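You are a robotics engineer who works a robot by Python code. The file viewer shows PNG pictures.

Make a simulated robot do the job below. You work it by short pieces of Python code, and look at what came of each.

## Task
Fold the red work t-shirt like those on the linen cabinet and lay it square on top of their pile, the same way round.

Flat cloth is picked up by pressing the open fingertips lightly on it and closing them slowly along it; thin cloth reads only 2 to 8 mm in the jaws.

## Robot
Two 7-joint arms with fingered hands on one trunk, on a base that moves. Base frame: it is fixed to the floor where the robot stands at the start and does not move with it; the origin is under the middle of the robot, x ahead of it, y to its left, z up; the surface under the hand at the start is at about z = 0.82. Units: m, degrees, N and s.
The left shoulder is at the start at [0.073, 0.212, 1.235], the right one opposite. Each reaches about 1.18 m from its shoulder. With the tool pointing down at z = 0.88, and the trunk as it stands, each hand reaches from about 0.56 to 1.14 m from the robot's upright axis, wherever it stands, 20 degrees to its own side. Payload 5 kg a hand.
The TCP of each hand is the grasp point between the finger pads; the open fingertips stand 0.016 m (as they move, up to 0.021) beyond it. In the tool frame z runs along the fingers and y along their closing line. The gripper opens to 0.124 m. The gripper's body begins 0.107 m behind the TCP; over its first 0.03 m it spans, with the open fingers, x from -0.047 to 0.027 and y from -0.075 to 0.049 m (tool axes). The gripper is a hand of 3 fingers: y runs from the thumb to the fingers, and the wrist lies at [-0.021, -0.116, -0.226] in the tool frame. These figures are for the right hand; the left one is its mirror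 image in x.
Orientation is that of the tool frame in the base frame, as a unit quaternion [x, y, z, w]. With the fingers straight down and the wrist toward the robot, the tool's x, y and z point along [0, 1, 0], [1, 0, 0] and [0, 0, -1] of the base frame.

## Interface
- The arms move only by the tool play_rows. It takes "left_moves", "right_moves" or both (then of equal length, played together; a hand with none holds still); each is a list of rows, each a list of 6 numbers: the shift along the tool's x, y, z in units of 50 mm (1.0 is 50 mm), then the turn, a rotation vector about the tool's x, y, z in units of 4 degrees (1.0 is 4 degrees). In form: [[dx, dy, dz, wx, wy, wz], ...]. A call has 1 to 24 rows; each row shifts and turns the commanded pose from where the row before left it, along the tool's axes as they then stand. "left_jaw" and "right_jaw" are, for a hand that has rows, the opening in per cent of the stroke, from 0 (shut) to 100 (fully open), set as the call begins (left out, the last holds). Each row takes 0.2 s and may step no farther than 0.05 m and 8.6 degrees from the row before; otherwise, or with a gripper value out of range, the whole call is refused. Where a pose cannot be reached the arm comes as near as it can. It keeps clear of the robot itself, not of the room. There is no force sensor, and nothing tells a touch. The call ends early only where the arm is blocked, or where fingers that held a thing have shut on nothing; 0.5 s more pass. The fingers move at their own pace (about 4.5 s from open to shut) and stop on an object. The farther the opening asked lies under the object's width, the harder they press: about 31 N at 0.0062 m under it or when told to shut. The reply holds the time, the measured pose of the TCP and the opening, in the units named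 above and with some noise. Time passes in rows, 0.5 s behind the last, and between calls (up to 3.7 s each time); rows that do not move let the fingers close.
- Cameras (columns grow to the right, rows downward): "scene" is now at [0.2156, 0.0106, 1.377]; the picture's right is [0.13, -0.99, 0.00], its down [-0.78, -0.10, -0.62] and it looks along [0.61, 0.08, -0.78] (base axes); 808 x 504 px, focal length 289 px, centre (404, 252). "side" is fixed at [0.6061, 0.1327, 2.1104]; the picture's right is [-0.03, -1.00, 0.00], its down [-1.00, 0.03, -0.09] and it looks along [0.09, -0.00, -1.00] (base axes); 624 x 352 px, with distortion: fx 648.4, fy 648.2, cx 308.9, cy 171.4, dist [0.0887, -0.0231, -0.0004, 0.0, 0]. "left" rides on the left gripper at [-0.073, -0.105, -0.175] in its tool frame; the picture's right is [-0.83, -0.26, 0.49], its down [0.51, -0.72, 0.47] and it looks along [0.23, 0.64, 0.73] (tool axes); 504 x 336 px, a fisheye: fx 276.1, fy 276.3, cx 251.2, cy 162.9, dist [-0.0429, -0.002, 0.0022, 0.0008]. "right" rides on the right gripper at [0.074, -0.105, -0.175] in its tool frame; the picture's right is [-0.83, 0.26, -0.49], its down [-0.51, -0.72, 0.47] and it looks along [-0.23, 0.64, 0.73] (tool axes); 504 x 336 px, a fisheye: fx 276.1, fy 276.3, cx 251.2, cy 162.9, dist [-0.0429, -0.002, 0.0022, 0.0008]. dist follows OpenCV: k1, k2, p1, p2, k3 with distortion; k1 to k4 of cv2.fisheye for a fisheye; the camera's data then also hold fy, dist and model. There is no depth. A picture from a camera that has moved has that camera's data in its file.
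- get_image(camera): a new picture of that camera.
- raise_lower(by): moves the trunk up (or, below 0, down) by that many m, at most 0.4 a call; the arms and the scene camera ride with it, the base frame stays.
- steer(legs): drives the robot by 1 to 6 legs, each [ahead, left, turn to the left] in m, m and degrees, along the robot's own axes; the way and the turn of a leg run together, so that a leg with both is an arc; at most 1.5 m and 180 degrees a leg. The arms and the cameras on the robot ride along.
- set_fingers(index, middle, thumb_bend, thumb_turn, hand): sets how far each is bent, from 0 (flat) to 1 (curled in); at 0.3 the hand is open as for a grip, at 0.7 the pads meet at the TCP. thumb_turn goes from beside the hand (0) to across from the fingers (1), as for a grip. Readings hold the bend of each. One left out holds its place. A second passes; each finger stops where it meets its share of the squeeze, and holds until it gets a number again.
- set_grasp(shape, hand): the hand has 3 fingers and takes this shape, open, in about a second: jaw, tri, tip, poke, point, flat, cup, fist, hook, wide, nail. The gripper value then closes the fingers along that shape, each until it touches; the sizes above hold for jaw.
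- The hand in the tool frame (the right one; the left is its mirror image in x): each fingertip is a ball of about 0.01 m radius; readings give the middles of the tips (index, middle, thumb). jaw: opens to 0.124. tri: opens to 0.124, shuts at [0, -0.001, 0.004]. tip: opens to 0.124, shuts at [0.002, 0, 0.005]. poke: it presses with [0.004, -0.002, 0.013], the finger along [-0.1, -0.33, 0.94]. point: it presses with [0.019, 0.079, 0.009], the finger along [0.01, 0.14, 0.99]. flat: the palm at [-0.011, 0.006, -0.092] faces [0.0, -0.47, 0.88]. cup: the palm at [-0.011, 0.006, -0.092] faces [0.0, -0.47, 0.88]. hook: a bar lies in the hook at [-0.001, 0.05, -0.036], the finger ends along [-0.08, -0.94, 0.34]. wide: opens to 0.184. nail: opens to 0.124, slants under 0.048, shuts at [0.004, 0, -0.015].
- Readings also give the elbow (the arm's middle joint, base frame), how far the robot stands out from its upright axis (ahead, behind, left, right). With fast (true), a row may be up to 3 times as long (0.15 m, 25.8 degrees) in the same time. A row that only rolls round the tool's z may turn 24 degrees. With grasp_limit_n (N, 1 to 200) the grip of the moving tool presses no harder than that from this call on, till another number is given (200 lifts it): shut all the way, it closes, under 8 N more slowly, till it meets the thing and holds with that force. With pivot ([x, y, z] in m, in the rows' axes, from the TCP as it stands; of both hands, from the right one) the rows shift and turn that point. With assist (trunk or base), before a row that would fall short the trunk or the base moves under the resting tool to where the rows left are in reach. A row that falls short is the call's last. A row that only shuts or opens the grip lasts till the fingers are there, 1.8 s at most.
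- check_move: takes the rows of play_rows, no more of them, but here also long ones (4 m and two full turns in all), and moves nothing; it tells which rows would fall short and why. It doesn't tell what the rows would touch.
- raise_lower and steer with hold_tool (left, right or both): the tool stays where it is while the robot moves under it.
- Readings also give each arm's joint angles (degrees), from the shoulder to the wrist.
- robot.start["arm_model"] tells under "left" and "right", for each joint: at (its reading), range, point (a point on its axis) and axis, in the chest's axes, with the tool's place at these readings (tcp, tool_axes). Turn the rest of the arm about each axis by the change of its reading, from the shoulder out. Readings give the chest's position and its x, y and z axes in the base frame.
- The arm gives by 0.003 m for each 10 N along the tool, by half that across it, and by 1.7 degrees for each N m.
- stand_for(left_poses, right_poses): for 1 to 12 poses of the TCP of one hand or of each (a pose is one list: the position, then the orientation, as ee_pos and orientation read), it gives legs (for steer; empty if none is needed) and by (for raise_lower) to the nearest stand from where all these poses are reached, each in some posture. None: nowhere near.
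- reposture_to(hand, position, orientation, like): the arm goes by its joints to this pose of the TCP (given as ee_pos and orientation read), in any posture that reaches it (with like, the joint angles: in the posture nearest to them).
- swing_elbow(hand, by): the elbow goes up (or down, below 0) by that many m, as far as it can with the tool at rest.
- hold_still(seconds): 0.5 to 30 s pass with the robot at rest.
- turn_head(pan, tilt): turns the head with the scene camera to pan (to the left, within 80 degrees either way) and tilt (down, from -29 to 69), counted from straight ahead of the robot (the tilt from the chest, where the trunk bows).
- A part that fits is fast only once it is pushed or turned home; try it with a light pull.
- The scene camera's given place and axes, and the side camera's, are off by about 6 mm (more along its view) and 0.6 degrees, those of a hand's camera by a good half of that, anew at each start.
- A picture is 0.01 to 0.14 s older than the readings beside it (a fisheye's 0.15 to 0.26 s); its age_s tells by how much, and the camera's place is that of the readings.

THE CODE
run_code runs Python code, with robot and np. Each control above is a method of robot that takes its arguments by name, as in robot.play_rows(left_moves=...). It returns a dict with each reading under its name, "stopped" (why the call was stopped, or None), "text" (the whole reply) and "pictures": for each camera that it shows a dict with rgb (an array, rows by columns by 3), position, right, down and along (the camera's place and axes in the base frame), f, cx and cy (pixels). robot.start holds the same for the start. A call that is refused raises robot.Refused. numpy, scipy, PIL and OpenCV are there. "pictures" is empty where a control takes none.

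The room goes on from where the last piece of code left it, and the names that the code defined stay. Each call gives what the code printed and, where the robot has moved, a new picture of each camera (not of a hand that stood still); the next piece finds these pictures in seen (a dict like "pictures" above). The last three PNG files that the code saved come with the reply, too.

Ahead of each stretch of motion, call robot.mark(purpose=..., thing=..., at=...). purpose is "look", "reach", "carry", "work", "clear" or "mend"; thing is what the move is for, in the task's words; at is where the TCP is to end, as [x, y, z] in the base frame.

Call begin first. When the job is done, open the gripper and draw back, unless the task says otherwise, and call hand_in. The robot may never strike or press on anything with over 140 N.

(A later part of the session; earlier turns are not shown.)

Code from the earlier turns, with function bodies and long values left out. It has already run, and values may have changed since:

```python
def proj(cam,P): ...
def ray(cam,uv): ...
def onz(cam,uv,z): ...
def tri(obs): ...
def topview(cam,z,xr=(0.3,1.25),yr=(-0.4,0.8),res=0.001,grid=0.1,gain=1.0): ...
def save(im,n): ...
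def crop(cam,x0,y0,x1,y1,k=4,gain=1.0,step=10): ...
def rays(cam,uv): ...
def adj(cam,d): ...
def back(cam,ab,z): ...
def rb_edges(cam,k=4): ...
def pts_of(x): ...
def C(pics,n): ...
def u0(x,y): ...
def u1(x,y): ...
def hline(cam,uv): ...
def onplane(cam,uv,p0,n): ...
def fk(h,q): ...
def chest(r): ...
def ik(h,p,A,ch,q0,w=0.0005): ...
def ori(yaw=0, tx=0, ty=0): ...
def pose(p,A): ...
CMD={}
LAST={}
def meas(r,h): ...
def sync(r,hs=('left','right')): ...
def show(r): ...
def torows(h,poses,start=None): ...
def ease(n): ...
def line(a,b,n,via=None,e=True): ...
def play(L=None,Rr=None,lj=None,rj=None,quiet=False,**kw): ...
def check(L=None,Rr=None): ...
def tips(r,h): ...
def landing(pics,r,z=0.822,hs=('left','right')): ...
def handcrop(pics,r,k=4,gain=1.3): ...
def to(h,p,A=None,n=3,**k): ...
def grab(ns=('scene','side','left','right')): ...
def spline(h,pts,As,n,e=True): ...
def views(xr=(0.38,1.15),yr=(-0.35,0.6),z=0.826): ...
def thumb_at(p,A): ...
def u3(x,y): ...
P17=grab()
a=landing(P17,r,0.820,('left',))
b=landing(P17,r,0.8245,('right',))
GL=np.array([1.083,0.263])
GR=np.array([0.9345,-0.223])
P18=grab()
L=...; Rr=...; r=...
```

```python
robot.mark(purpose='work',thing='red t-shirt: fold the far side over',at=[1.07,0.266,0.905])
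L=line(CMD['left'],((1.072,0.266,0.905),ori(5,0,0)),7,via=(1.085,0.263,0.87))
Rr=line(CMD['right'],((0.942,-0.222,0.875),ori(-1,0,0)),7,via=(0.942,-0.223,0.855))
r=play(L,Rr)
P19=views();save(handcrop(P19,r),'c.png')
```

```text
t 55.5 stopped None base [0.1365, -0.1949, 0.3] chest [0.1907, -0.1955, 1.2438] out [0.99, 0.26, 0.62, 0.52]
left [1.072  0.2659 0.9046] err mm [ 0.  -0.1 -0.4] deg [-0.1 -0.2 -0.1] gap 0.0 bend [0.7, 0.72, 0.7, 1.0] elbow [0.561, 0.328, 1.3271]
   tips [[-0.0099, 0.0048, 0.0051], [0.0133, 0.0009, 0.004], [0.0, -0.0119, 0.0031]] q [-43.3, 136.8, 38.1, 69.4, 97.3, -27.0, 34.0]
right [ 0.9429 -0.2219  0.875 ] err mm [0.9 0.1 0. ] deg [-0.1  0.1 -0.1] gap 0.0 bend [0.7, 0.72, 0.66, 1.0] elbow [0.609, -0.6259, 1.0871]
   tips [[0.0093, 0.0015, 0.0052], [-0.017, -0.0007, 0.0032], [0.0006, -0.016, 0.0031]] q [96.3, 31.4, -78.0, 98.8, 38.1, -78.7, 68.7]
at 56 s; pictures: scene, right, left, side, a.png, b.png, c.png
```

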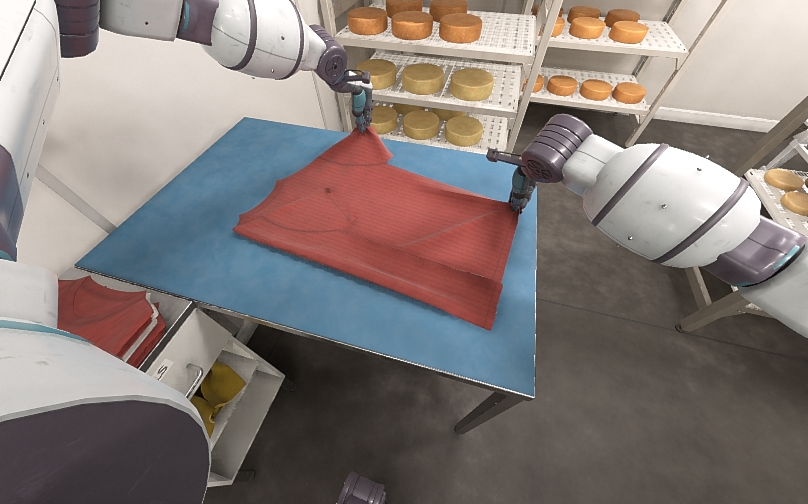

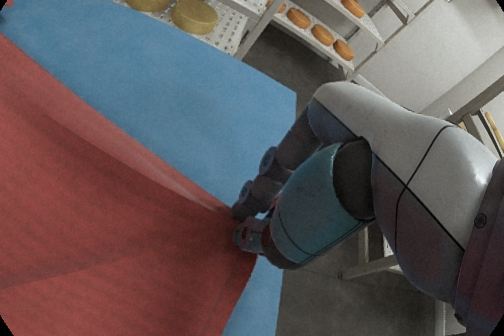

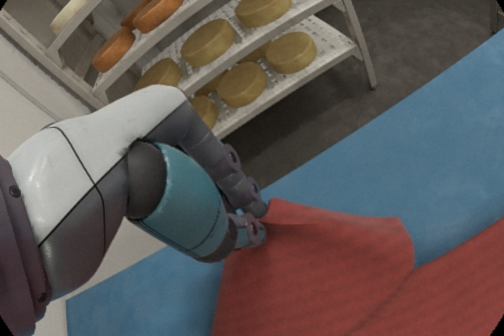

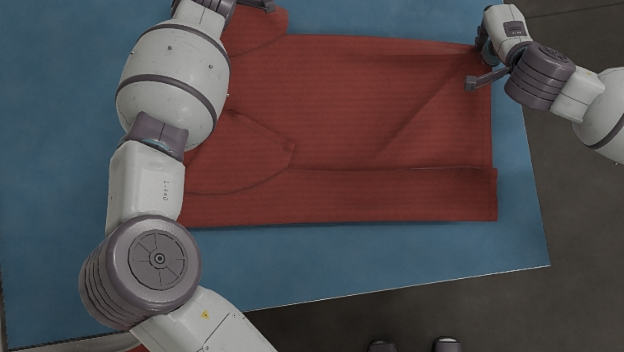

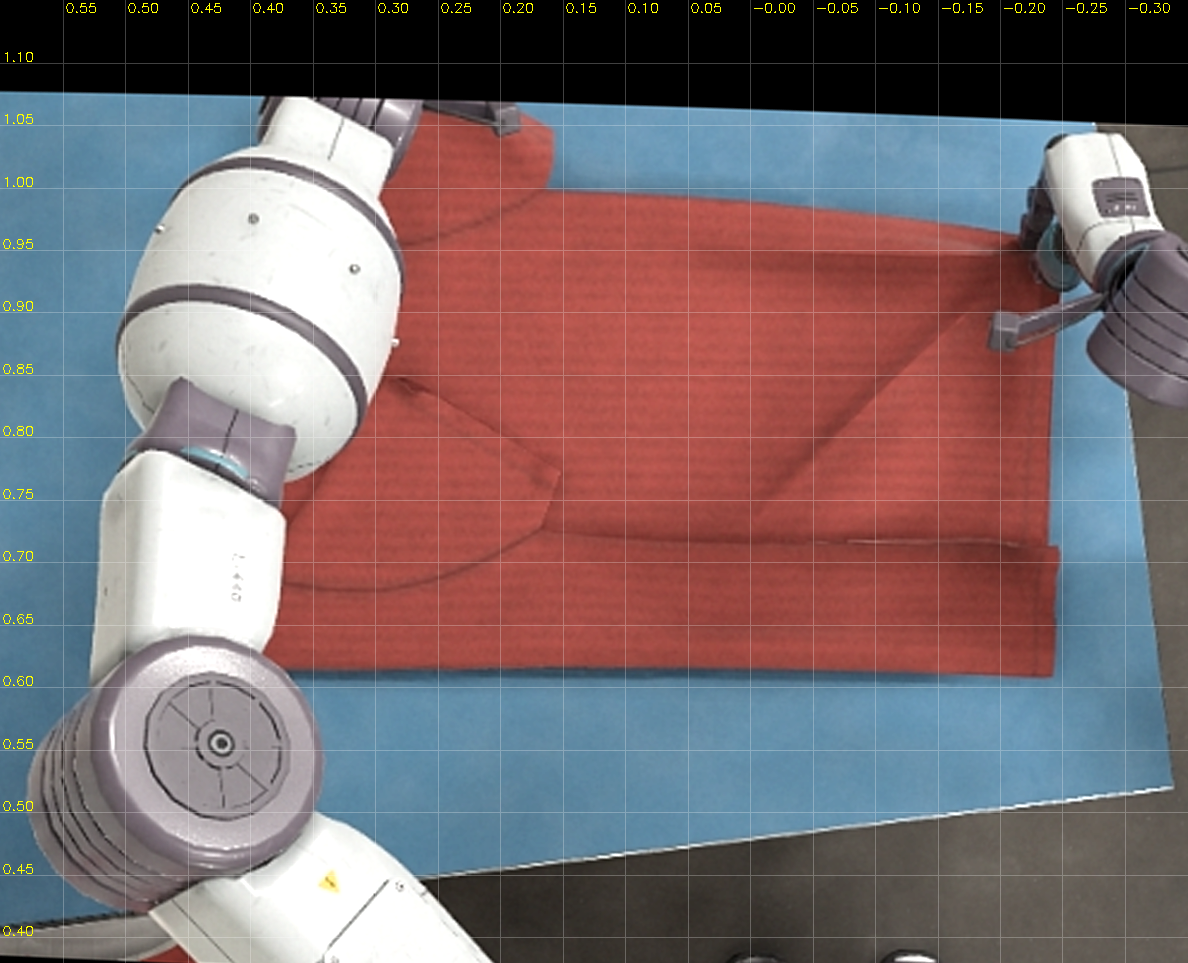

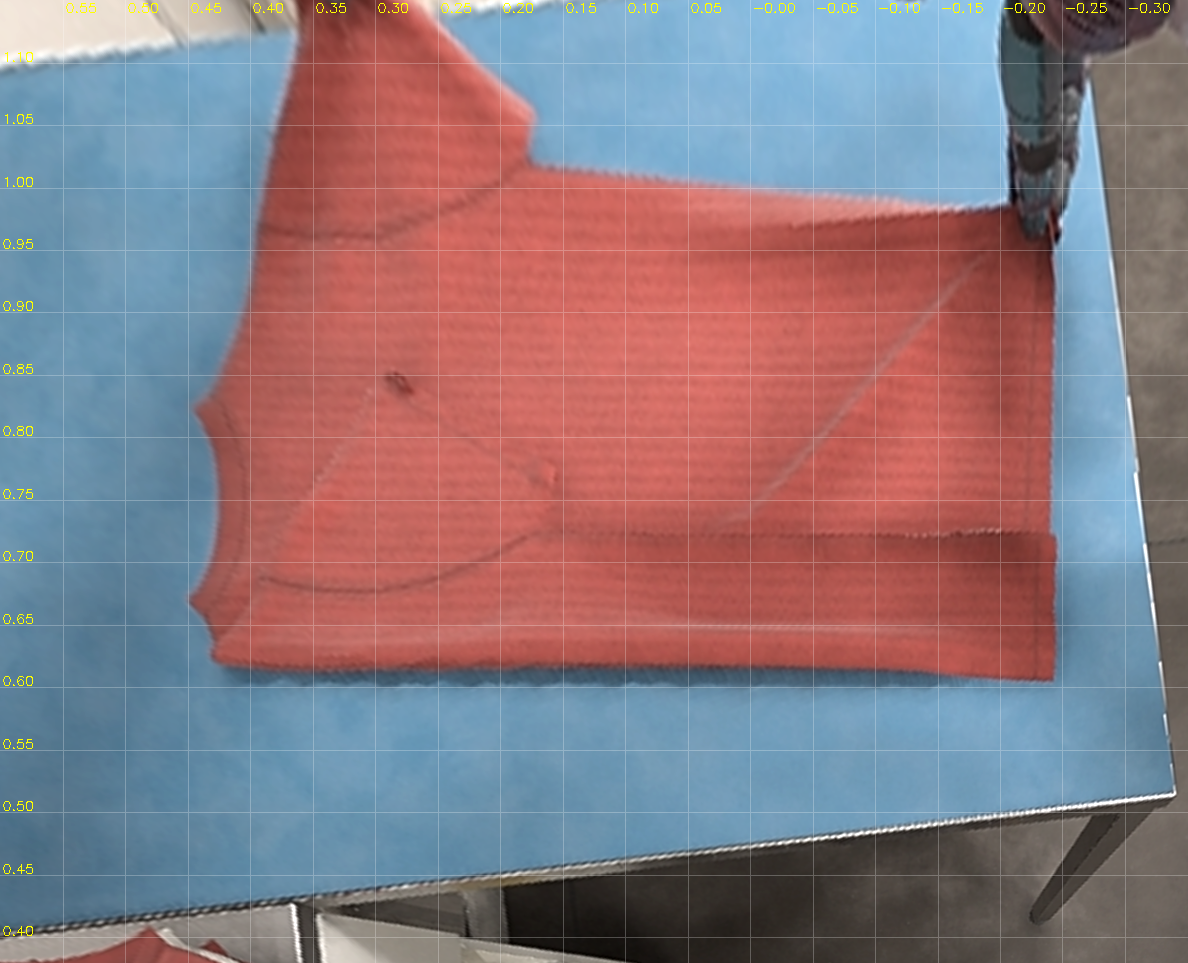

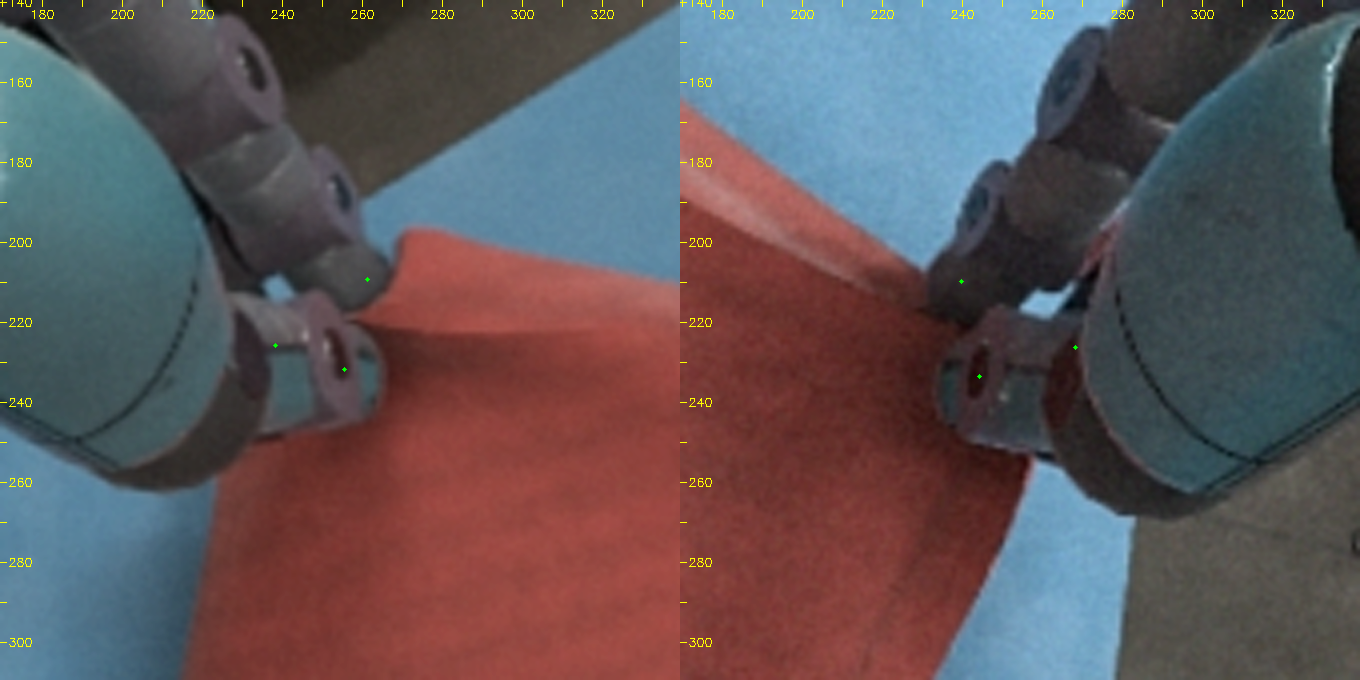

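```python
robot.mark(purpose='work',thing='red t-shirt: fold the far side over',at=[0.765,0.27,0.895])
L=spline('left',[(0.99,0.269,0.965),(0.905,0.272,0.995),(0.825,0.272,0.96),(0.765,0.272,0.895)],[ori(4,0,-6),ori(2,0,-14),ori(0,0,-22),ori(0,0,-28)],17)
Rr=spline('right',[(0.922,-0.223,0.888),(0.900,-0.224,0.892),(0.878,-0.224,0.885),(0.862,-0.224,0.870)],[ori(0,0,-6),ori(0,0,-14),ori(0,0,-22),ori(0,0,-28)],17)
check(L,Rr)
ch=chest(LAST['r']);q=LAST['r']['left_joint angles']
for p,A_ in L[2::2]:
    q,e,pts=ik('left',p,A_,ch,q);print(np.round(p,3),q.round(0),round(e,4),pts[3].round(3))
q=LAST['r']['right_joint angles']
for p,A_ in Rr[2::2]:
    q,e,pts=ik('right',p,A_,ch,q);print(np.round(p,3),q.round(0),round(e,4),pts[3].round(3))
```

```text
every row is in reach
left fingertips at the last pose, as now bent (base frame): [[0.771, 0.262, 0.892], [0.768, 0.286, 0.892], [0.757, 0.272, 0.886]]
right fingertips at the last pose, as now bent (base frame): [[0.867, -0.215, 0.866], [0.863, -0.241, 0.866], [0.85, -0.224, 0.859]]
[1.031 0.267 0.937] [-34. 133.  32.  81.  86. -25.  46.] 0.0001 [0.52  0.356 1.366]
[0.991 0.269 0.964] [-27. 127.  29.  91.  73. -25.  56.] 0.0002 [0.474 0.386 1.384]
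[0.943 0.271 0.988] [-21. 119.  28. 101.  59. -28.  63.] 0.0002 [0.411 0.428 1.374]
[0.892 0.272 0.994] [-16. 108.  28. 111.  46. -32.  67.] 0.0002 [0.343 0.466 1.331]
[0.844 0.272 0.974] [-15.  97.  27. 118.  34. -34.  68.] 0.0001 [0.28  0.489 1.267]
[0.807 0.272 0.944] [-16.  88.  26. 123.  23. -34.  69.] 0.0001 [0.232 0.495 1.213]
[0.782 0.272 0.916] [-16.  83.  24. 125.  13. -33.  72.] 0.0001 [0.198 0.493 1.177]
[0.765 0.272 0.895] [-16.  78.  21. 125.   7. -32.  73.] 0.0002 [0.174 0.487 1.15 ]
[ 0.932 -0.222  0.882] [ 96.  33. -78. 103.  35. -79.  71.] 0.0001 [ 0.603 -0.637  1.086]
[ 0.922 -0.223  0.888] [ 96.  34. -79. 106.  32. -79.  72.] 0.0001 [ 0.597 -0.646  1.085]
[ 0.91  -0.224  0.892] [ 95.  35. -80. 110.  26. -79.  76.] 0.0001 [ 0.589 -0.655  1.08 ]
[ 0.897 -0.224  0.892] [ 93.  37. -81. 114.  19. -80.  79.] 0.0001 [ 0.58  -0.664  1.073]
[ 0.883 -0.224  0.888] [ 91.  38. -82. 117.  12. -81.  82.] 0.0001 [ 0.571 -0.67   1.062]
[ 0.873 -0.224  0.881] [ 90.  38. -84. 119.   6. -81.  84.] 0.0001 [ 0.564 -0.674  1.053]
[ 0.866 -0.224  0.875] [ 89.  38. -85. 120.   1. -81.  86.] 0.0001 [ 0.558 -0.675  1.045]
[ 0.862 -0.224  0.87 ] [ 88.  38. -86. 120.  -2. -82.  87.] 0.0 [ 0.554 -0.676  1.039]
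at 56 s; pictures: scene, side
```

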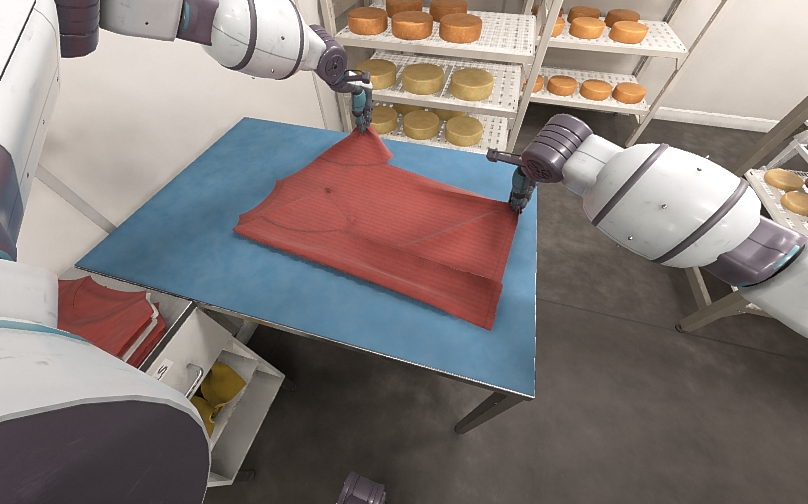

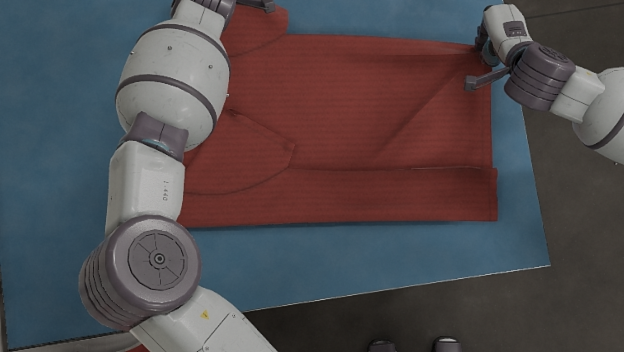

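```python
L=spline('left',[(0.99,0.269,0.965),(0.905,0.272,0.995),(0.825,0.272,0.96),(0.765,0.272,0.895)],[ori(4,0,-5),ori(2,0,-11),ori(0,0,-17),ori(0,0,-22)],17)
Rr=spline('right',[(0.922,-0.223,0.888),(0.900,-0.224,0.892),(0.878,-0.224,0.885),(0.862,-0.224,0.870)],[ori(0,0,-5),ori(0,0,-11),ori(0,0,-17),ori(0,0,-22)],17)
r=play(L,Rr)
P20=views();save(handcrop(P20,r),'c.png')
```

```text
t 59.7 stopped None base [0.1365, -0.1949, 0.3] chest [0.1907, -0.1955, 1.2438] out [0.77, 0.26, 0.77, 0.56]
left [0.765  0.2708 0.8952] err mm [ 0.  -1.2  0.2] deg [-0.1  0.2 -0. ] gap 0.0 bend [0.7, 0.72, 0.7, 1.0] elbow [0.191, 0.49, 1.1628]
   tips [[-0.0099, 0.0048, 0.0051], [0.0133, 0.0009, 0.004], [0.0, -0.0119, 0.0031]] q [-13.0, 80.6, 21.1, 125.0, 20.9, -35.1, 63.8]
right [ 0.8627 -0.2238  0.87  ] err mm [0.7 0.2 0. ] deg [-0.3  0.1  0. ] gap 0.0 bend [0.7, 0.72, 0.67, 1.0] elbow [0.5629, -0.6741, 1.051]
   tips [[0.0093, 0.0015, 0.0052], [-0.017, -0.0007, 0.0032], [-0.0003, -0.0151, 0.0032]] q [89.7, 38.1, -84.7, 119.1, 6.5, -81.6, 84.7]
at 60 s; pictures: scene, right, left, side, a.png, b.png, c.png
```

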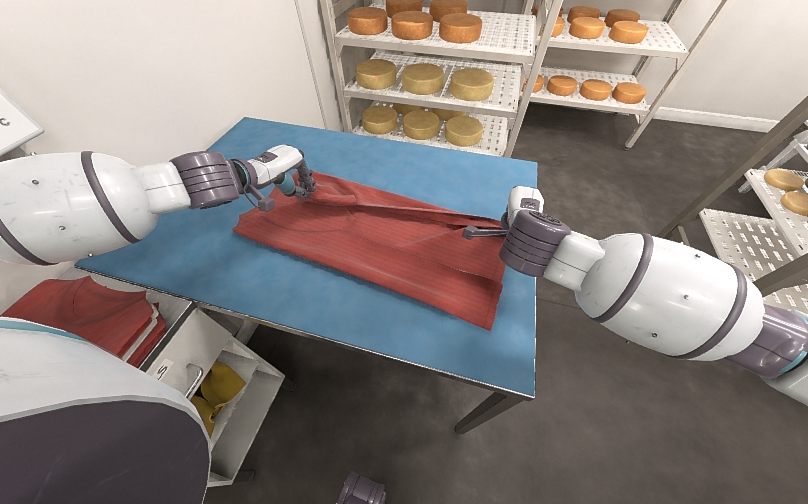

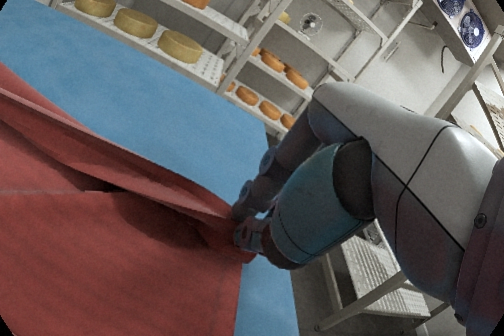

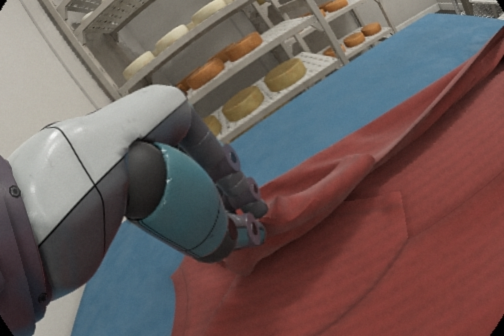

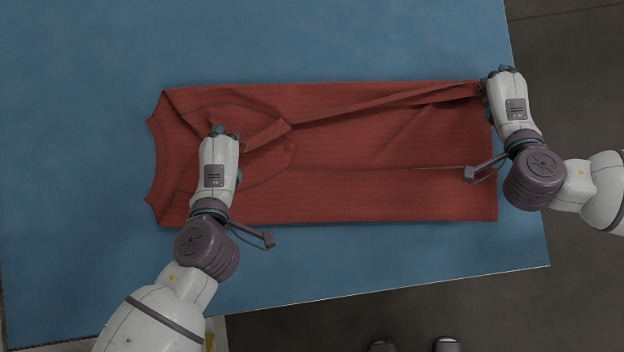

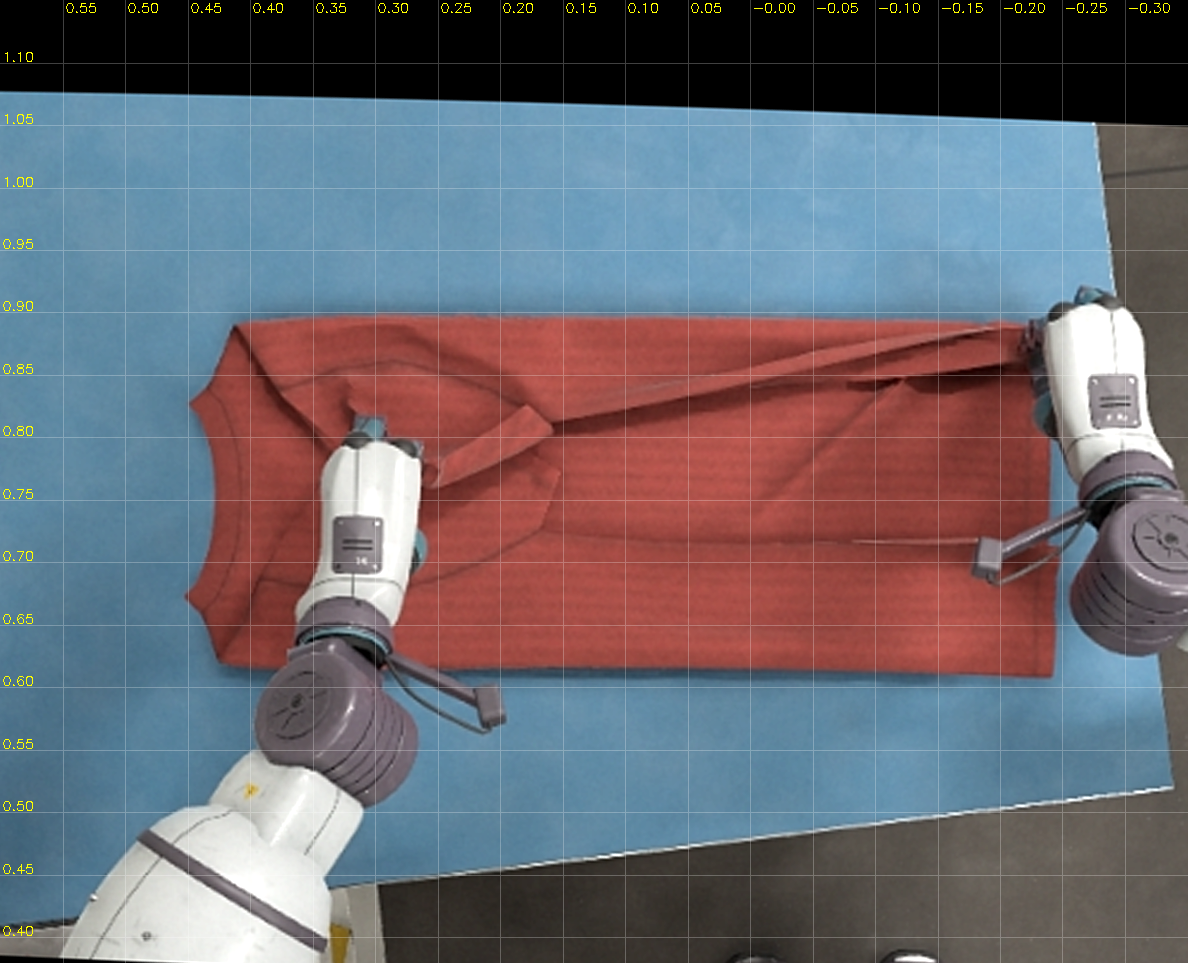

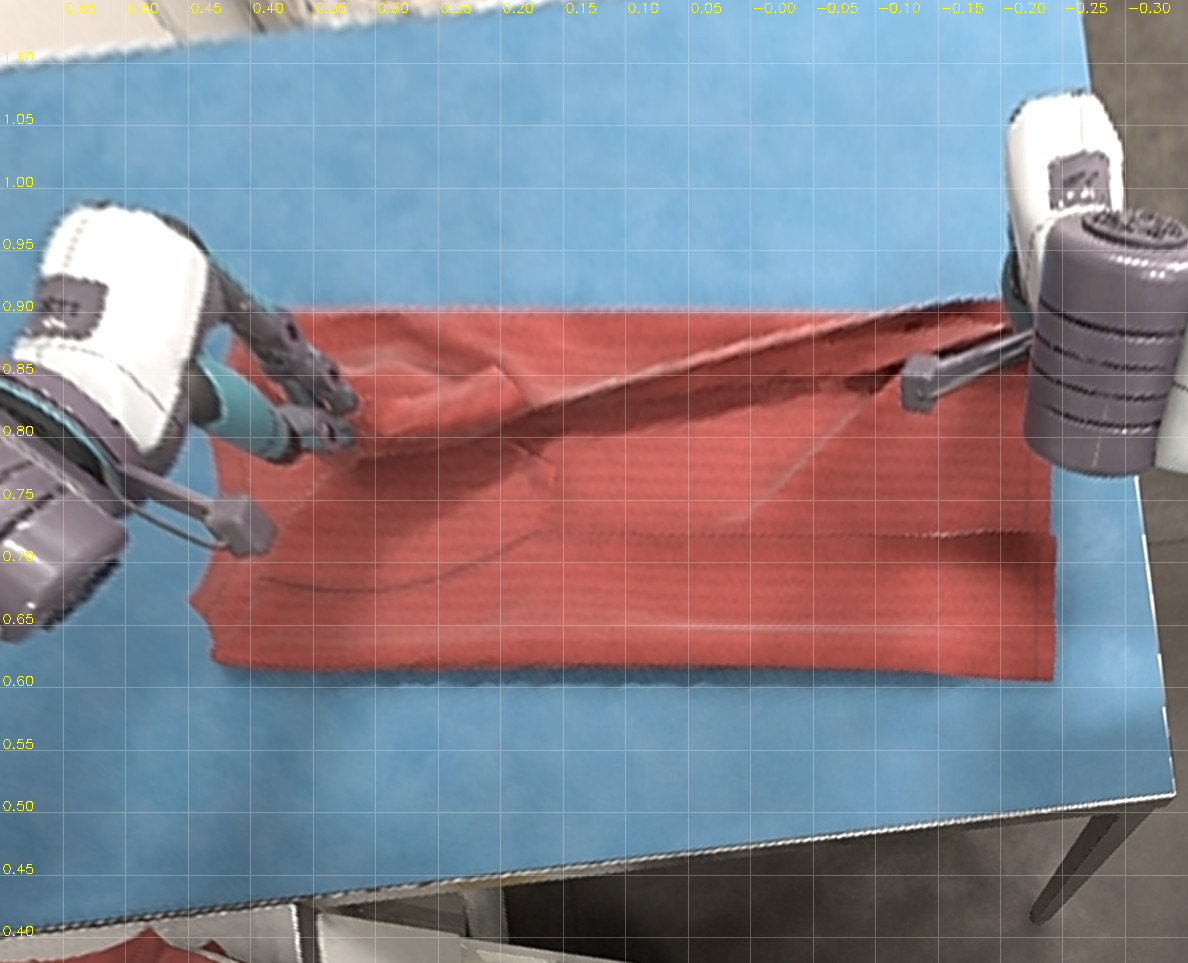

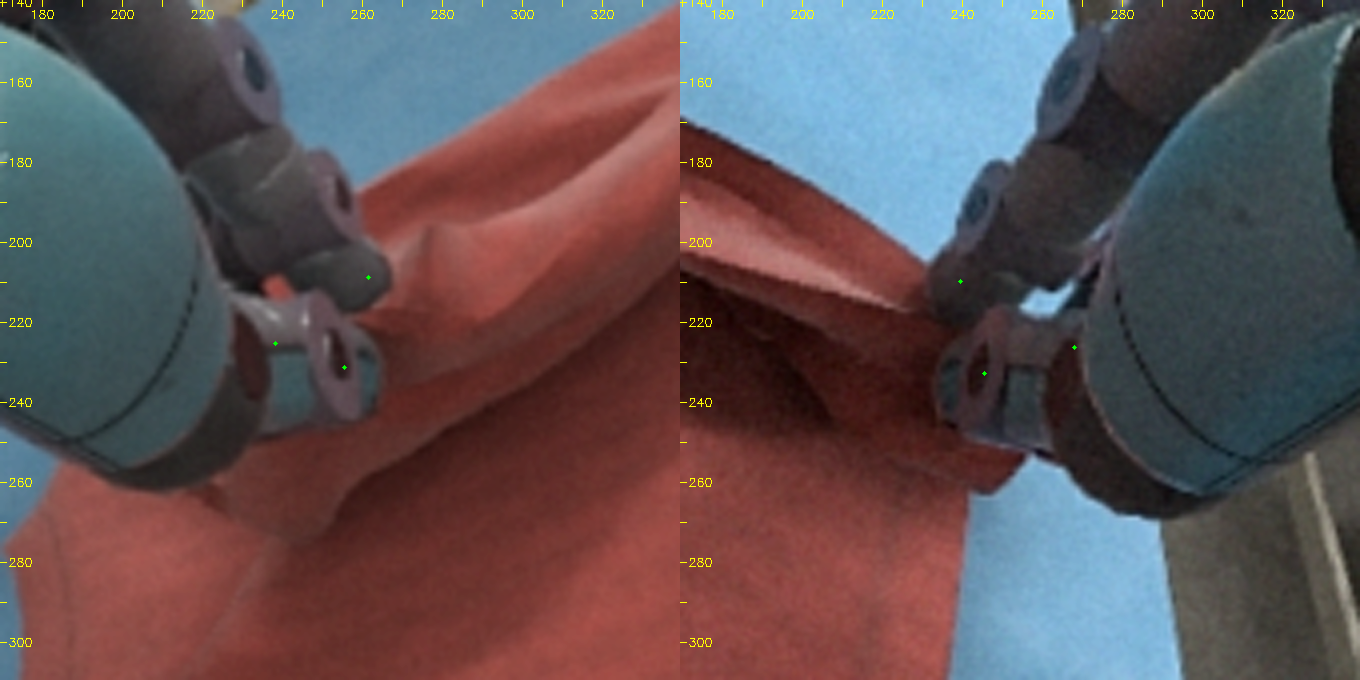

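```python
robot.mark(purpose='work',thing='red t-shirt: fold the far side over',at=[0.722,0.272,0.862])
L=line(CMD['left'],((0.722,0.272,0.862),ori(0,0,-24)),6)
Rr=line(CMD['right'],((0.836,-0.225,0.860),ori(0,0,-24)),6)
r=play(L,Rr)
P21=views();save(handcrop(P21,r),'c.png')
```

```text
t 61.9 stopped None base [0.1365, -0.1949, 0.3] chest [0.1906, -0.1955, 1.243] out [0.74, 0.26, 0.76, 0.56]
left [0.7223 0.2714 0.8621] err mm [ 0.3 -0.6  0.1] deg [ 0.1 -0.1 -0.1] gap 0.0 bend [0.7, 0.72, 0.7, 1.0] elbow [0.1309, 0.473, 1.111]
   tips [[-0.0099, 0.0048, 0.0051], [0.0133, 0.0009, 0.004], [0.0, -0.0119, 0.0031]] q [-17.6, 71.1, 23.2, 127.7, 14.3, -33.2, 60.4]
right [ 0.8364 -0.2251  0.8602] err mm [ 0.4 -0.1  0.2] deg [0.1 0.4 0.1] gap 0.0 bend [0.7, 0.72, 0.67, 1.0] elbow [0.5511, -0.6809, 1.0382]
   tips [[0.0093, 0.0015, 0.0052], [-0.017, -0.0007, 0.0032], [-0.0003, -0.0151, 0.0032]] q [87.3, 39.0, -85.5, 122.4, 1.9, -83.4, 86.3]
at 62 s; pictures: scene, right, left, side, a.png, b.png, c.png
```

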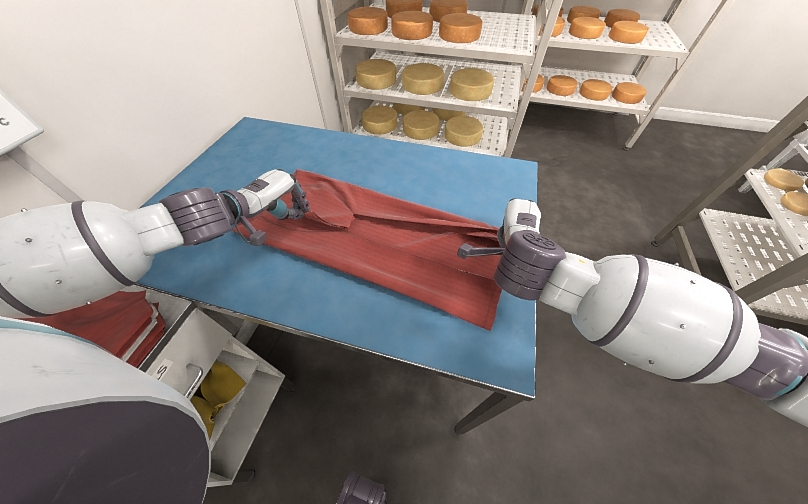

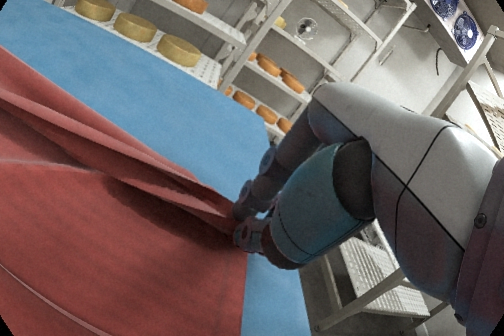

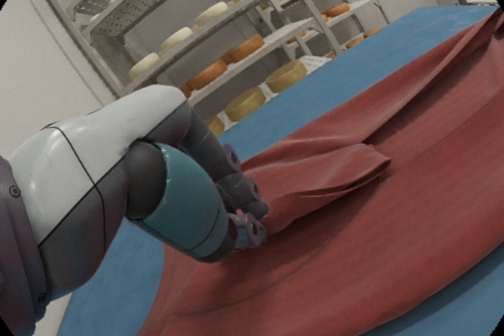

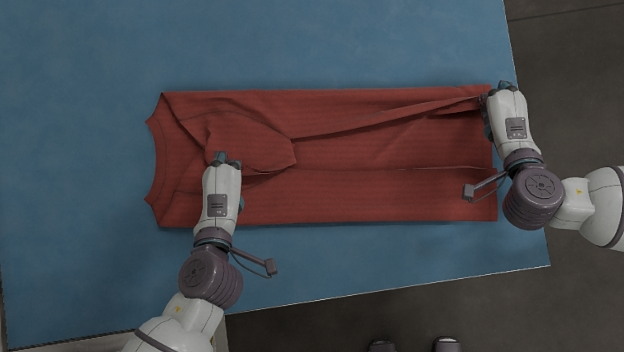

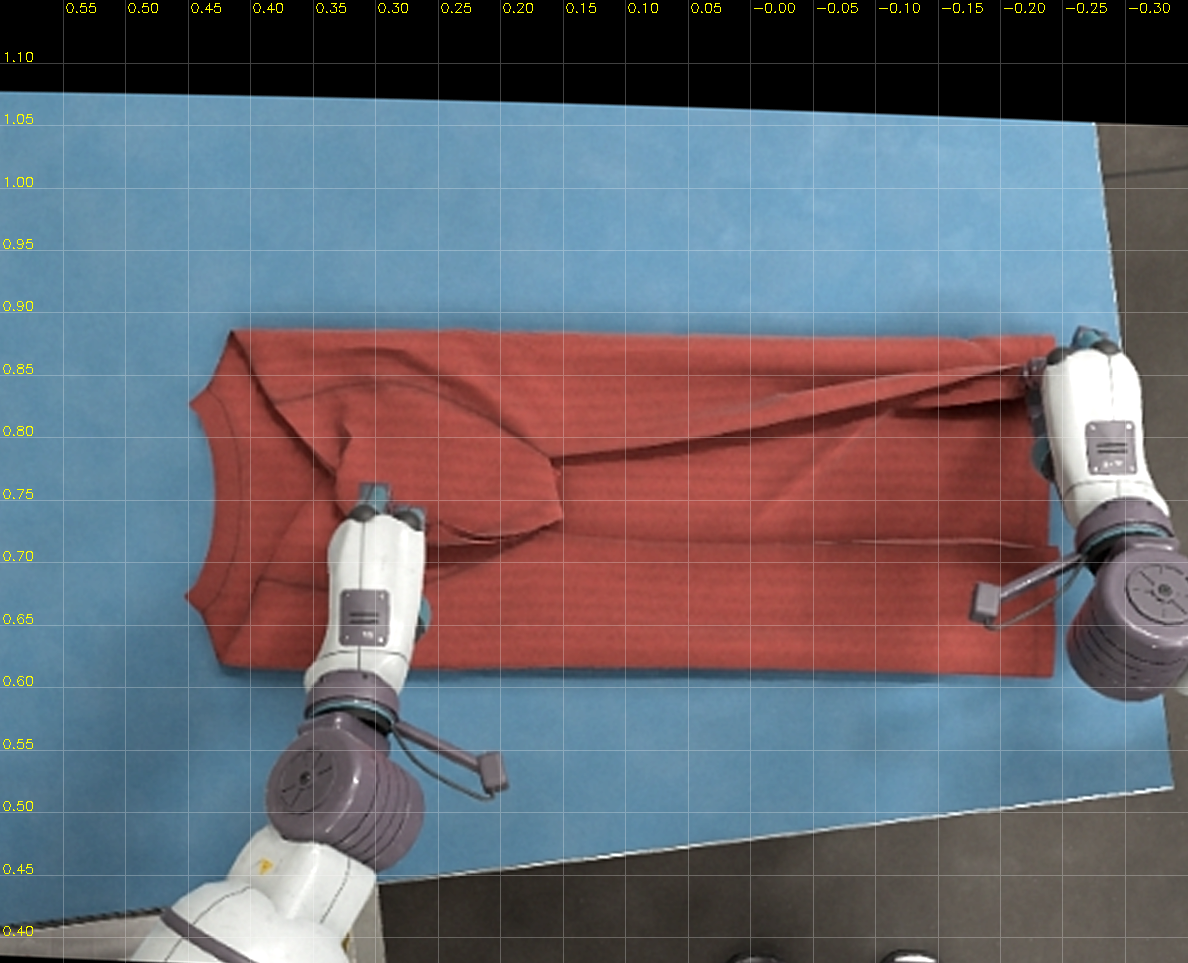

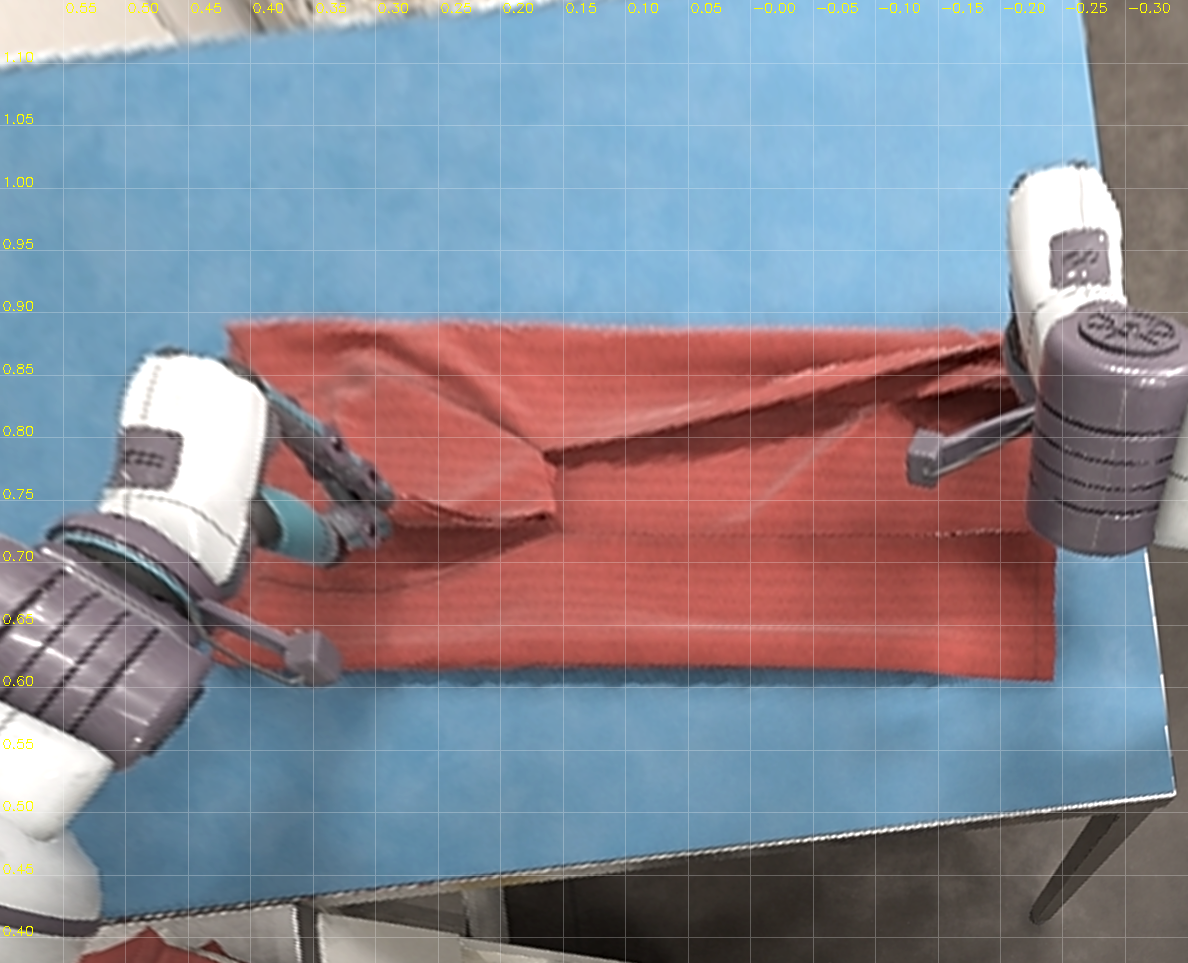

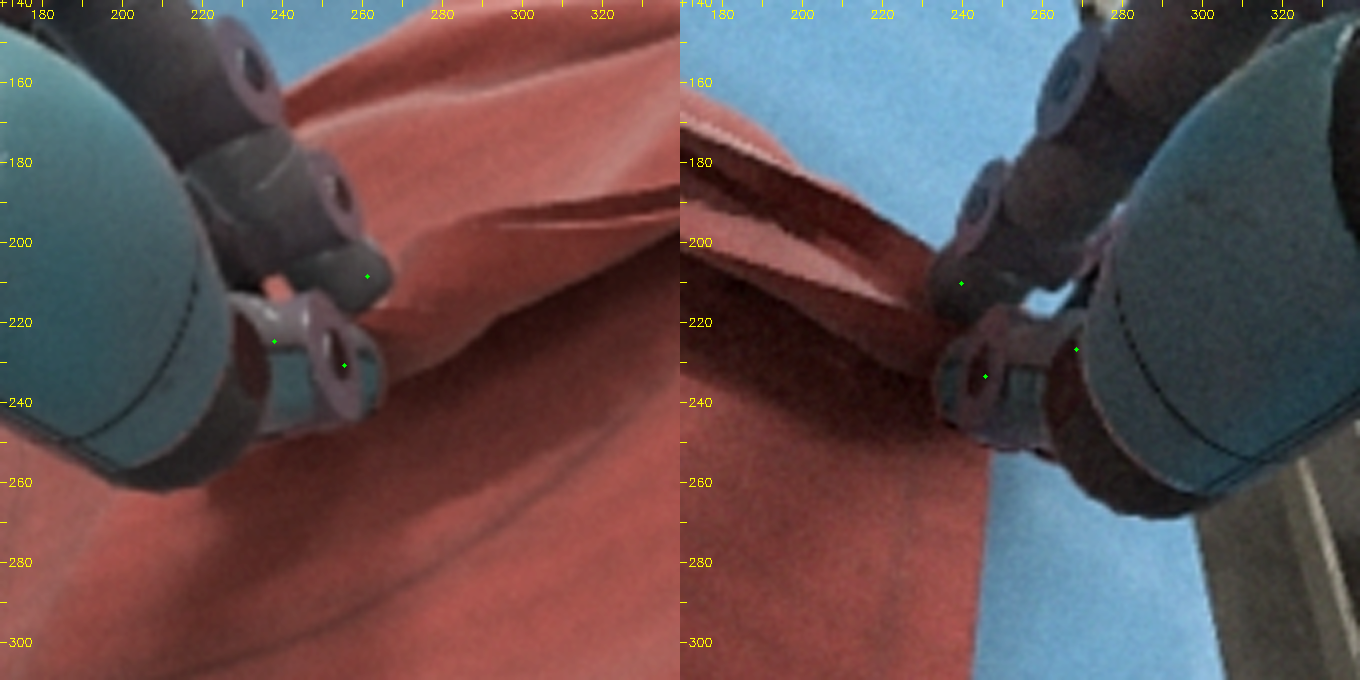

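```python
robot.mark(purpose='clear',thing='far flap of the red t-shirt',at=[0.728,0.272,0.866])
L=line(CMD['left'],((0.728,0.272,0.866),ori(0,0,-20)),6)
Rr=line(CMD['right'],((0.838,-0.225,0.864),ori(0,0,-20)),6)
r=play(L,Rr,30,30)
P22=views();save(handcrop(P22,r),'c.png')
```

```text
t 64.0 stopped None base [0.1365, -0.1949, 0.3] chest [0.1908, -0.1955, 1.2433] out [0.76, 0.26, 0.77, 0.56]
left [0.7283 0.2718 0.866 ] err mm [ 0.3 -0.2  0. ] deg [0.1 0.  0.1] gap 0.0385 bend [0.58, 0.58, 0.58, 1.0] elbow [0.156, 0.4839, 1.14]
   tips [[-0.0087, 0.0285, 0.0033], [0.0156, 0.0292, 0.0051], [0.0005, -0.0295, 0.0027]] q [-19.0, 75.9, 24.9, 127.0, 20.6, -35.5, 59.8]
right [ 0.8389 -0.2252  0.8635] err mm [ 0.9 -0.2 -0.5] deg [ 0.2 -0.2  0. ] gap 0.0388 bend [0.58, 0.58, 0.57, 1.0] elbow [0.557, -0.6799, 1.047]
   tips [[0.0075, 0.0282, 0.0052], [-0.0162, 0.0281, 0.0047], [-0.0006, -0.0294, 0.003]] q [88.8, 38.9, -84.8, 121.7, 7.4, -83.2, 85.2]
at 64 s; pictures: scene, right, left, side, a.png, b.png, c.png
```

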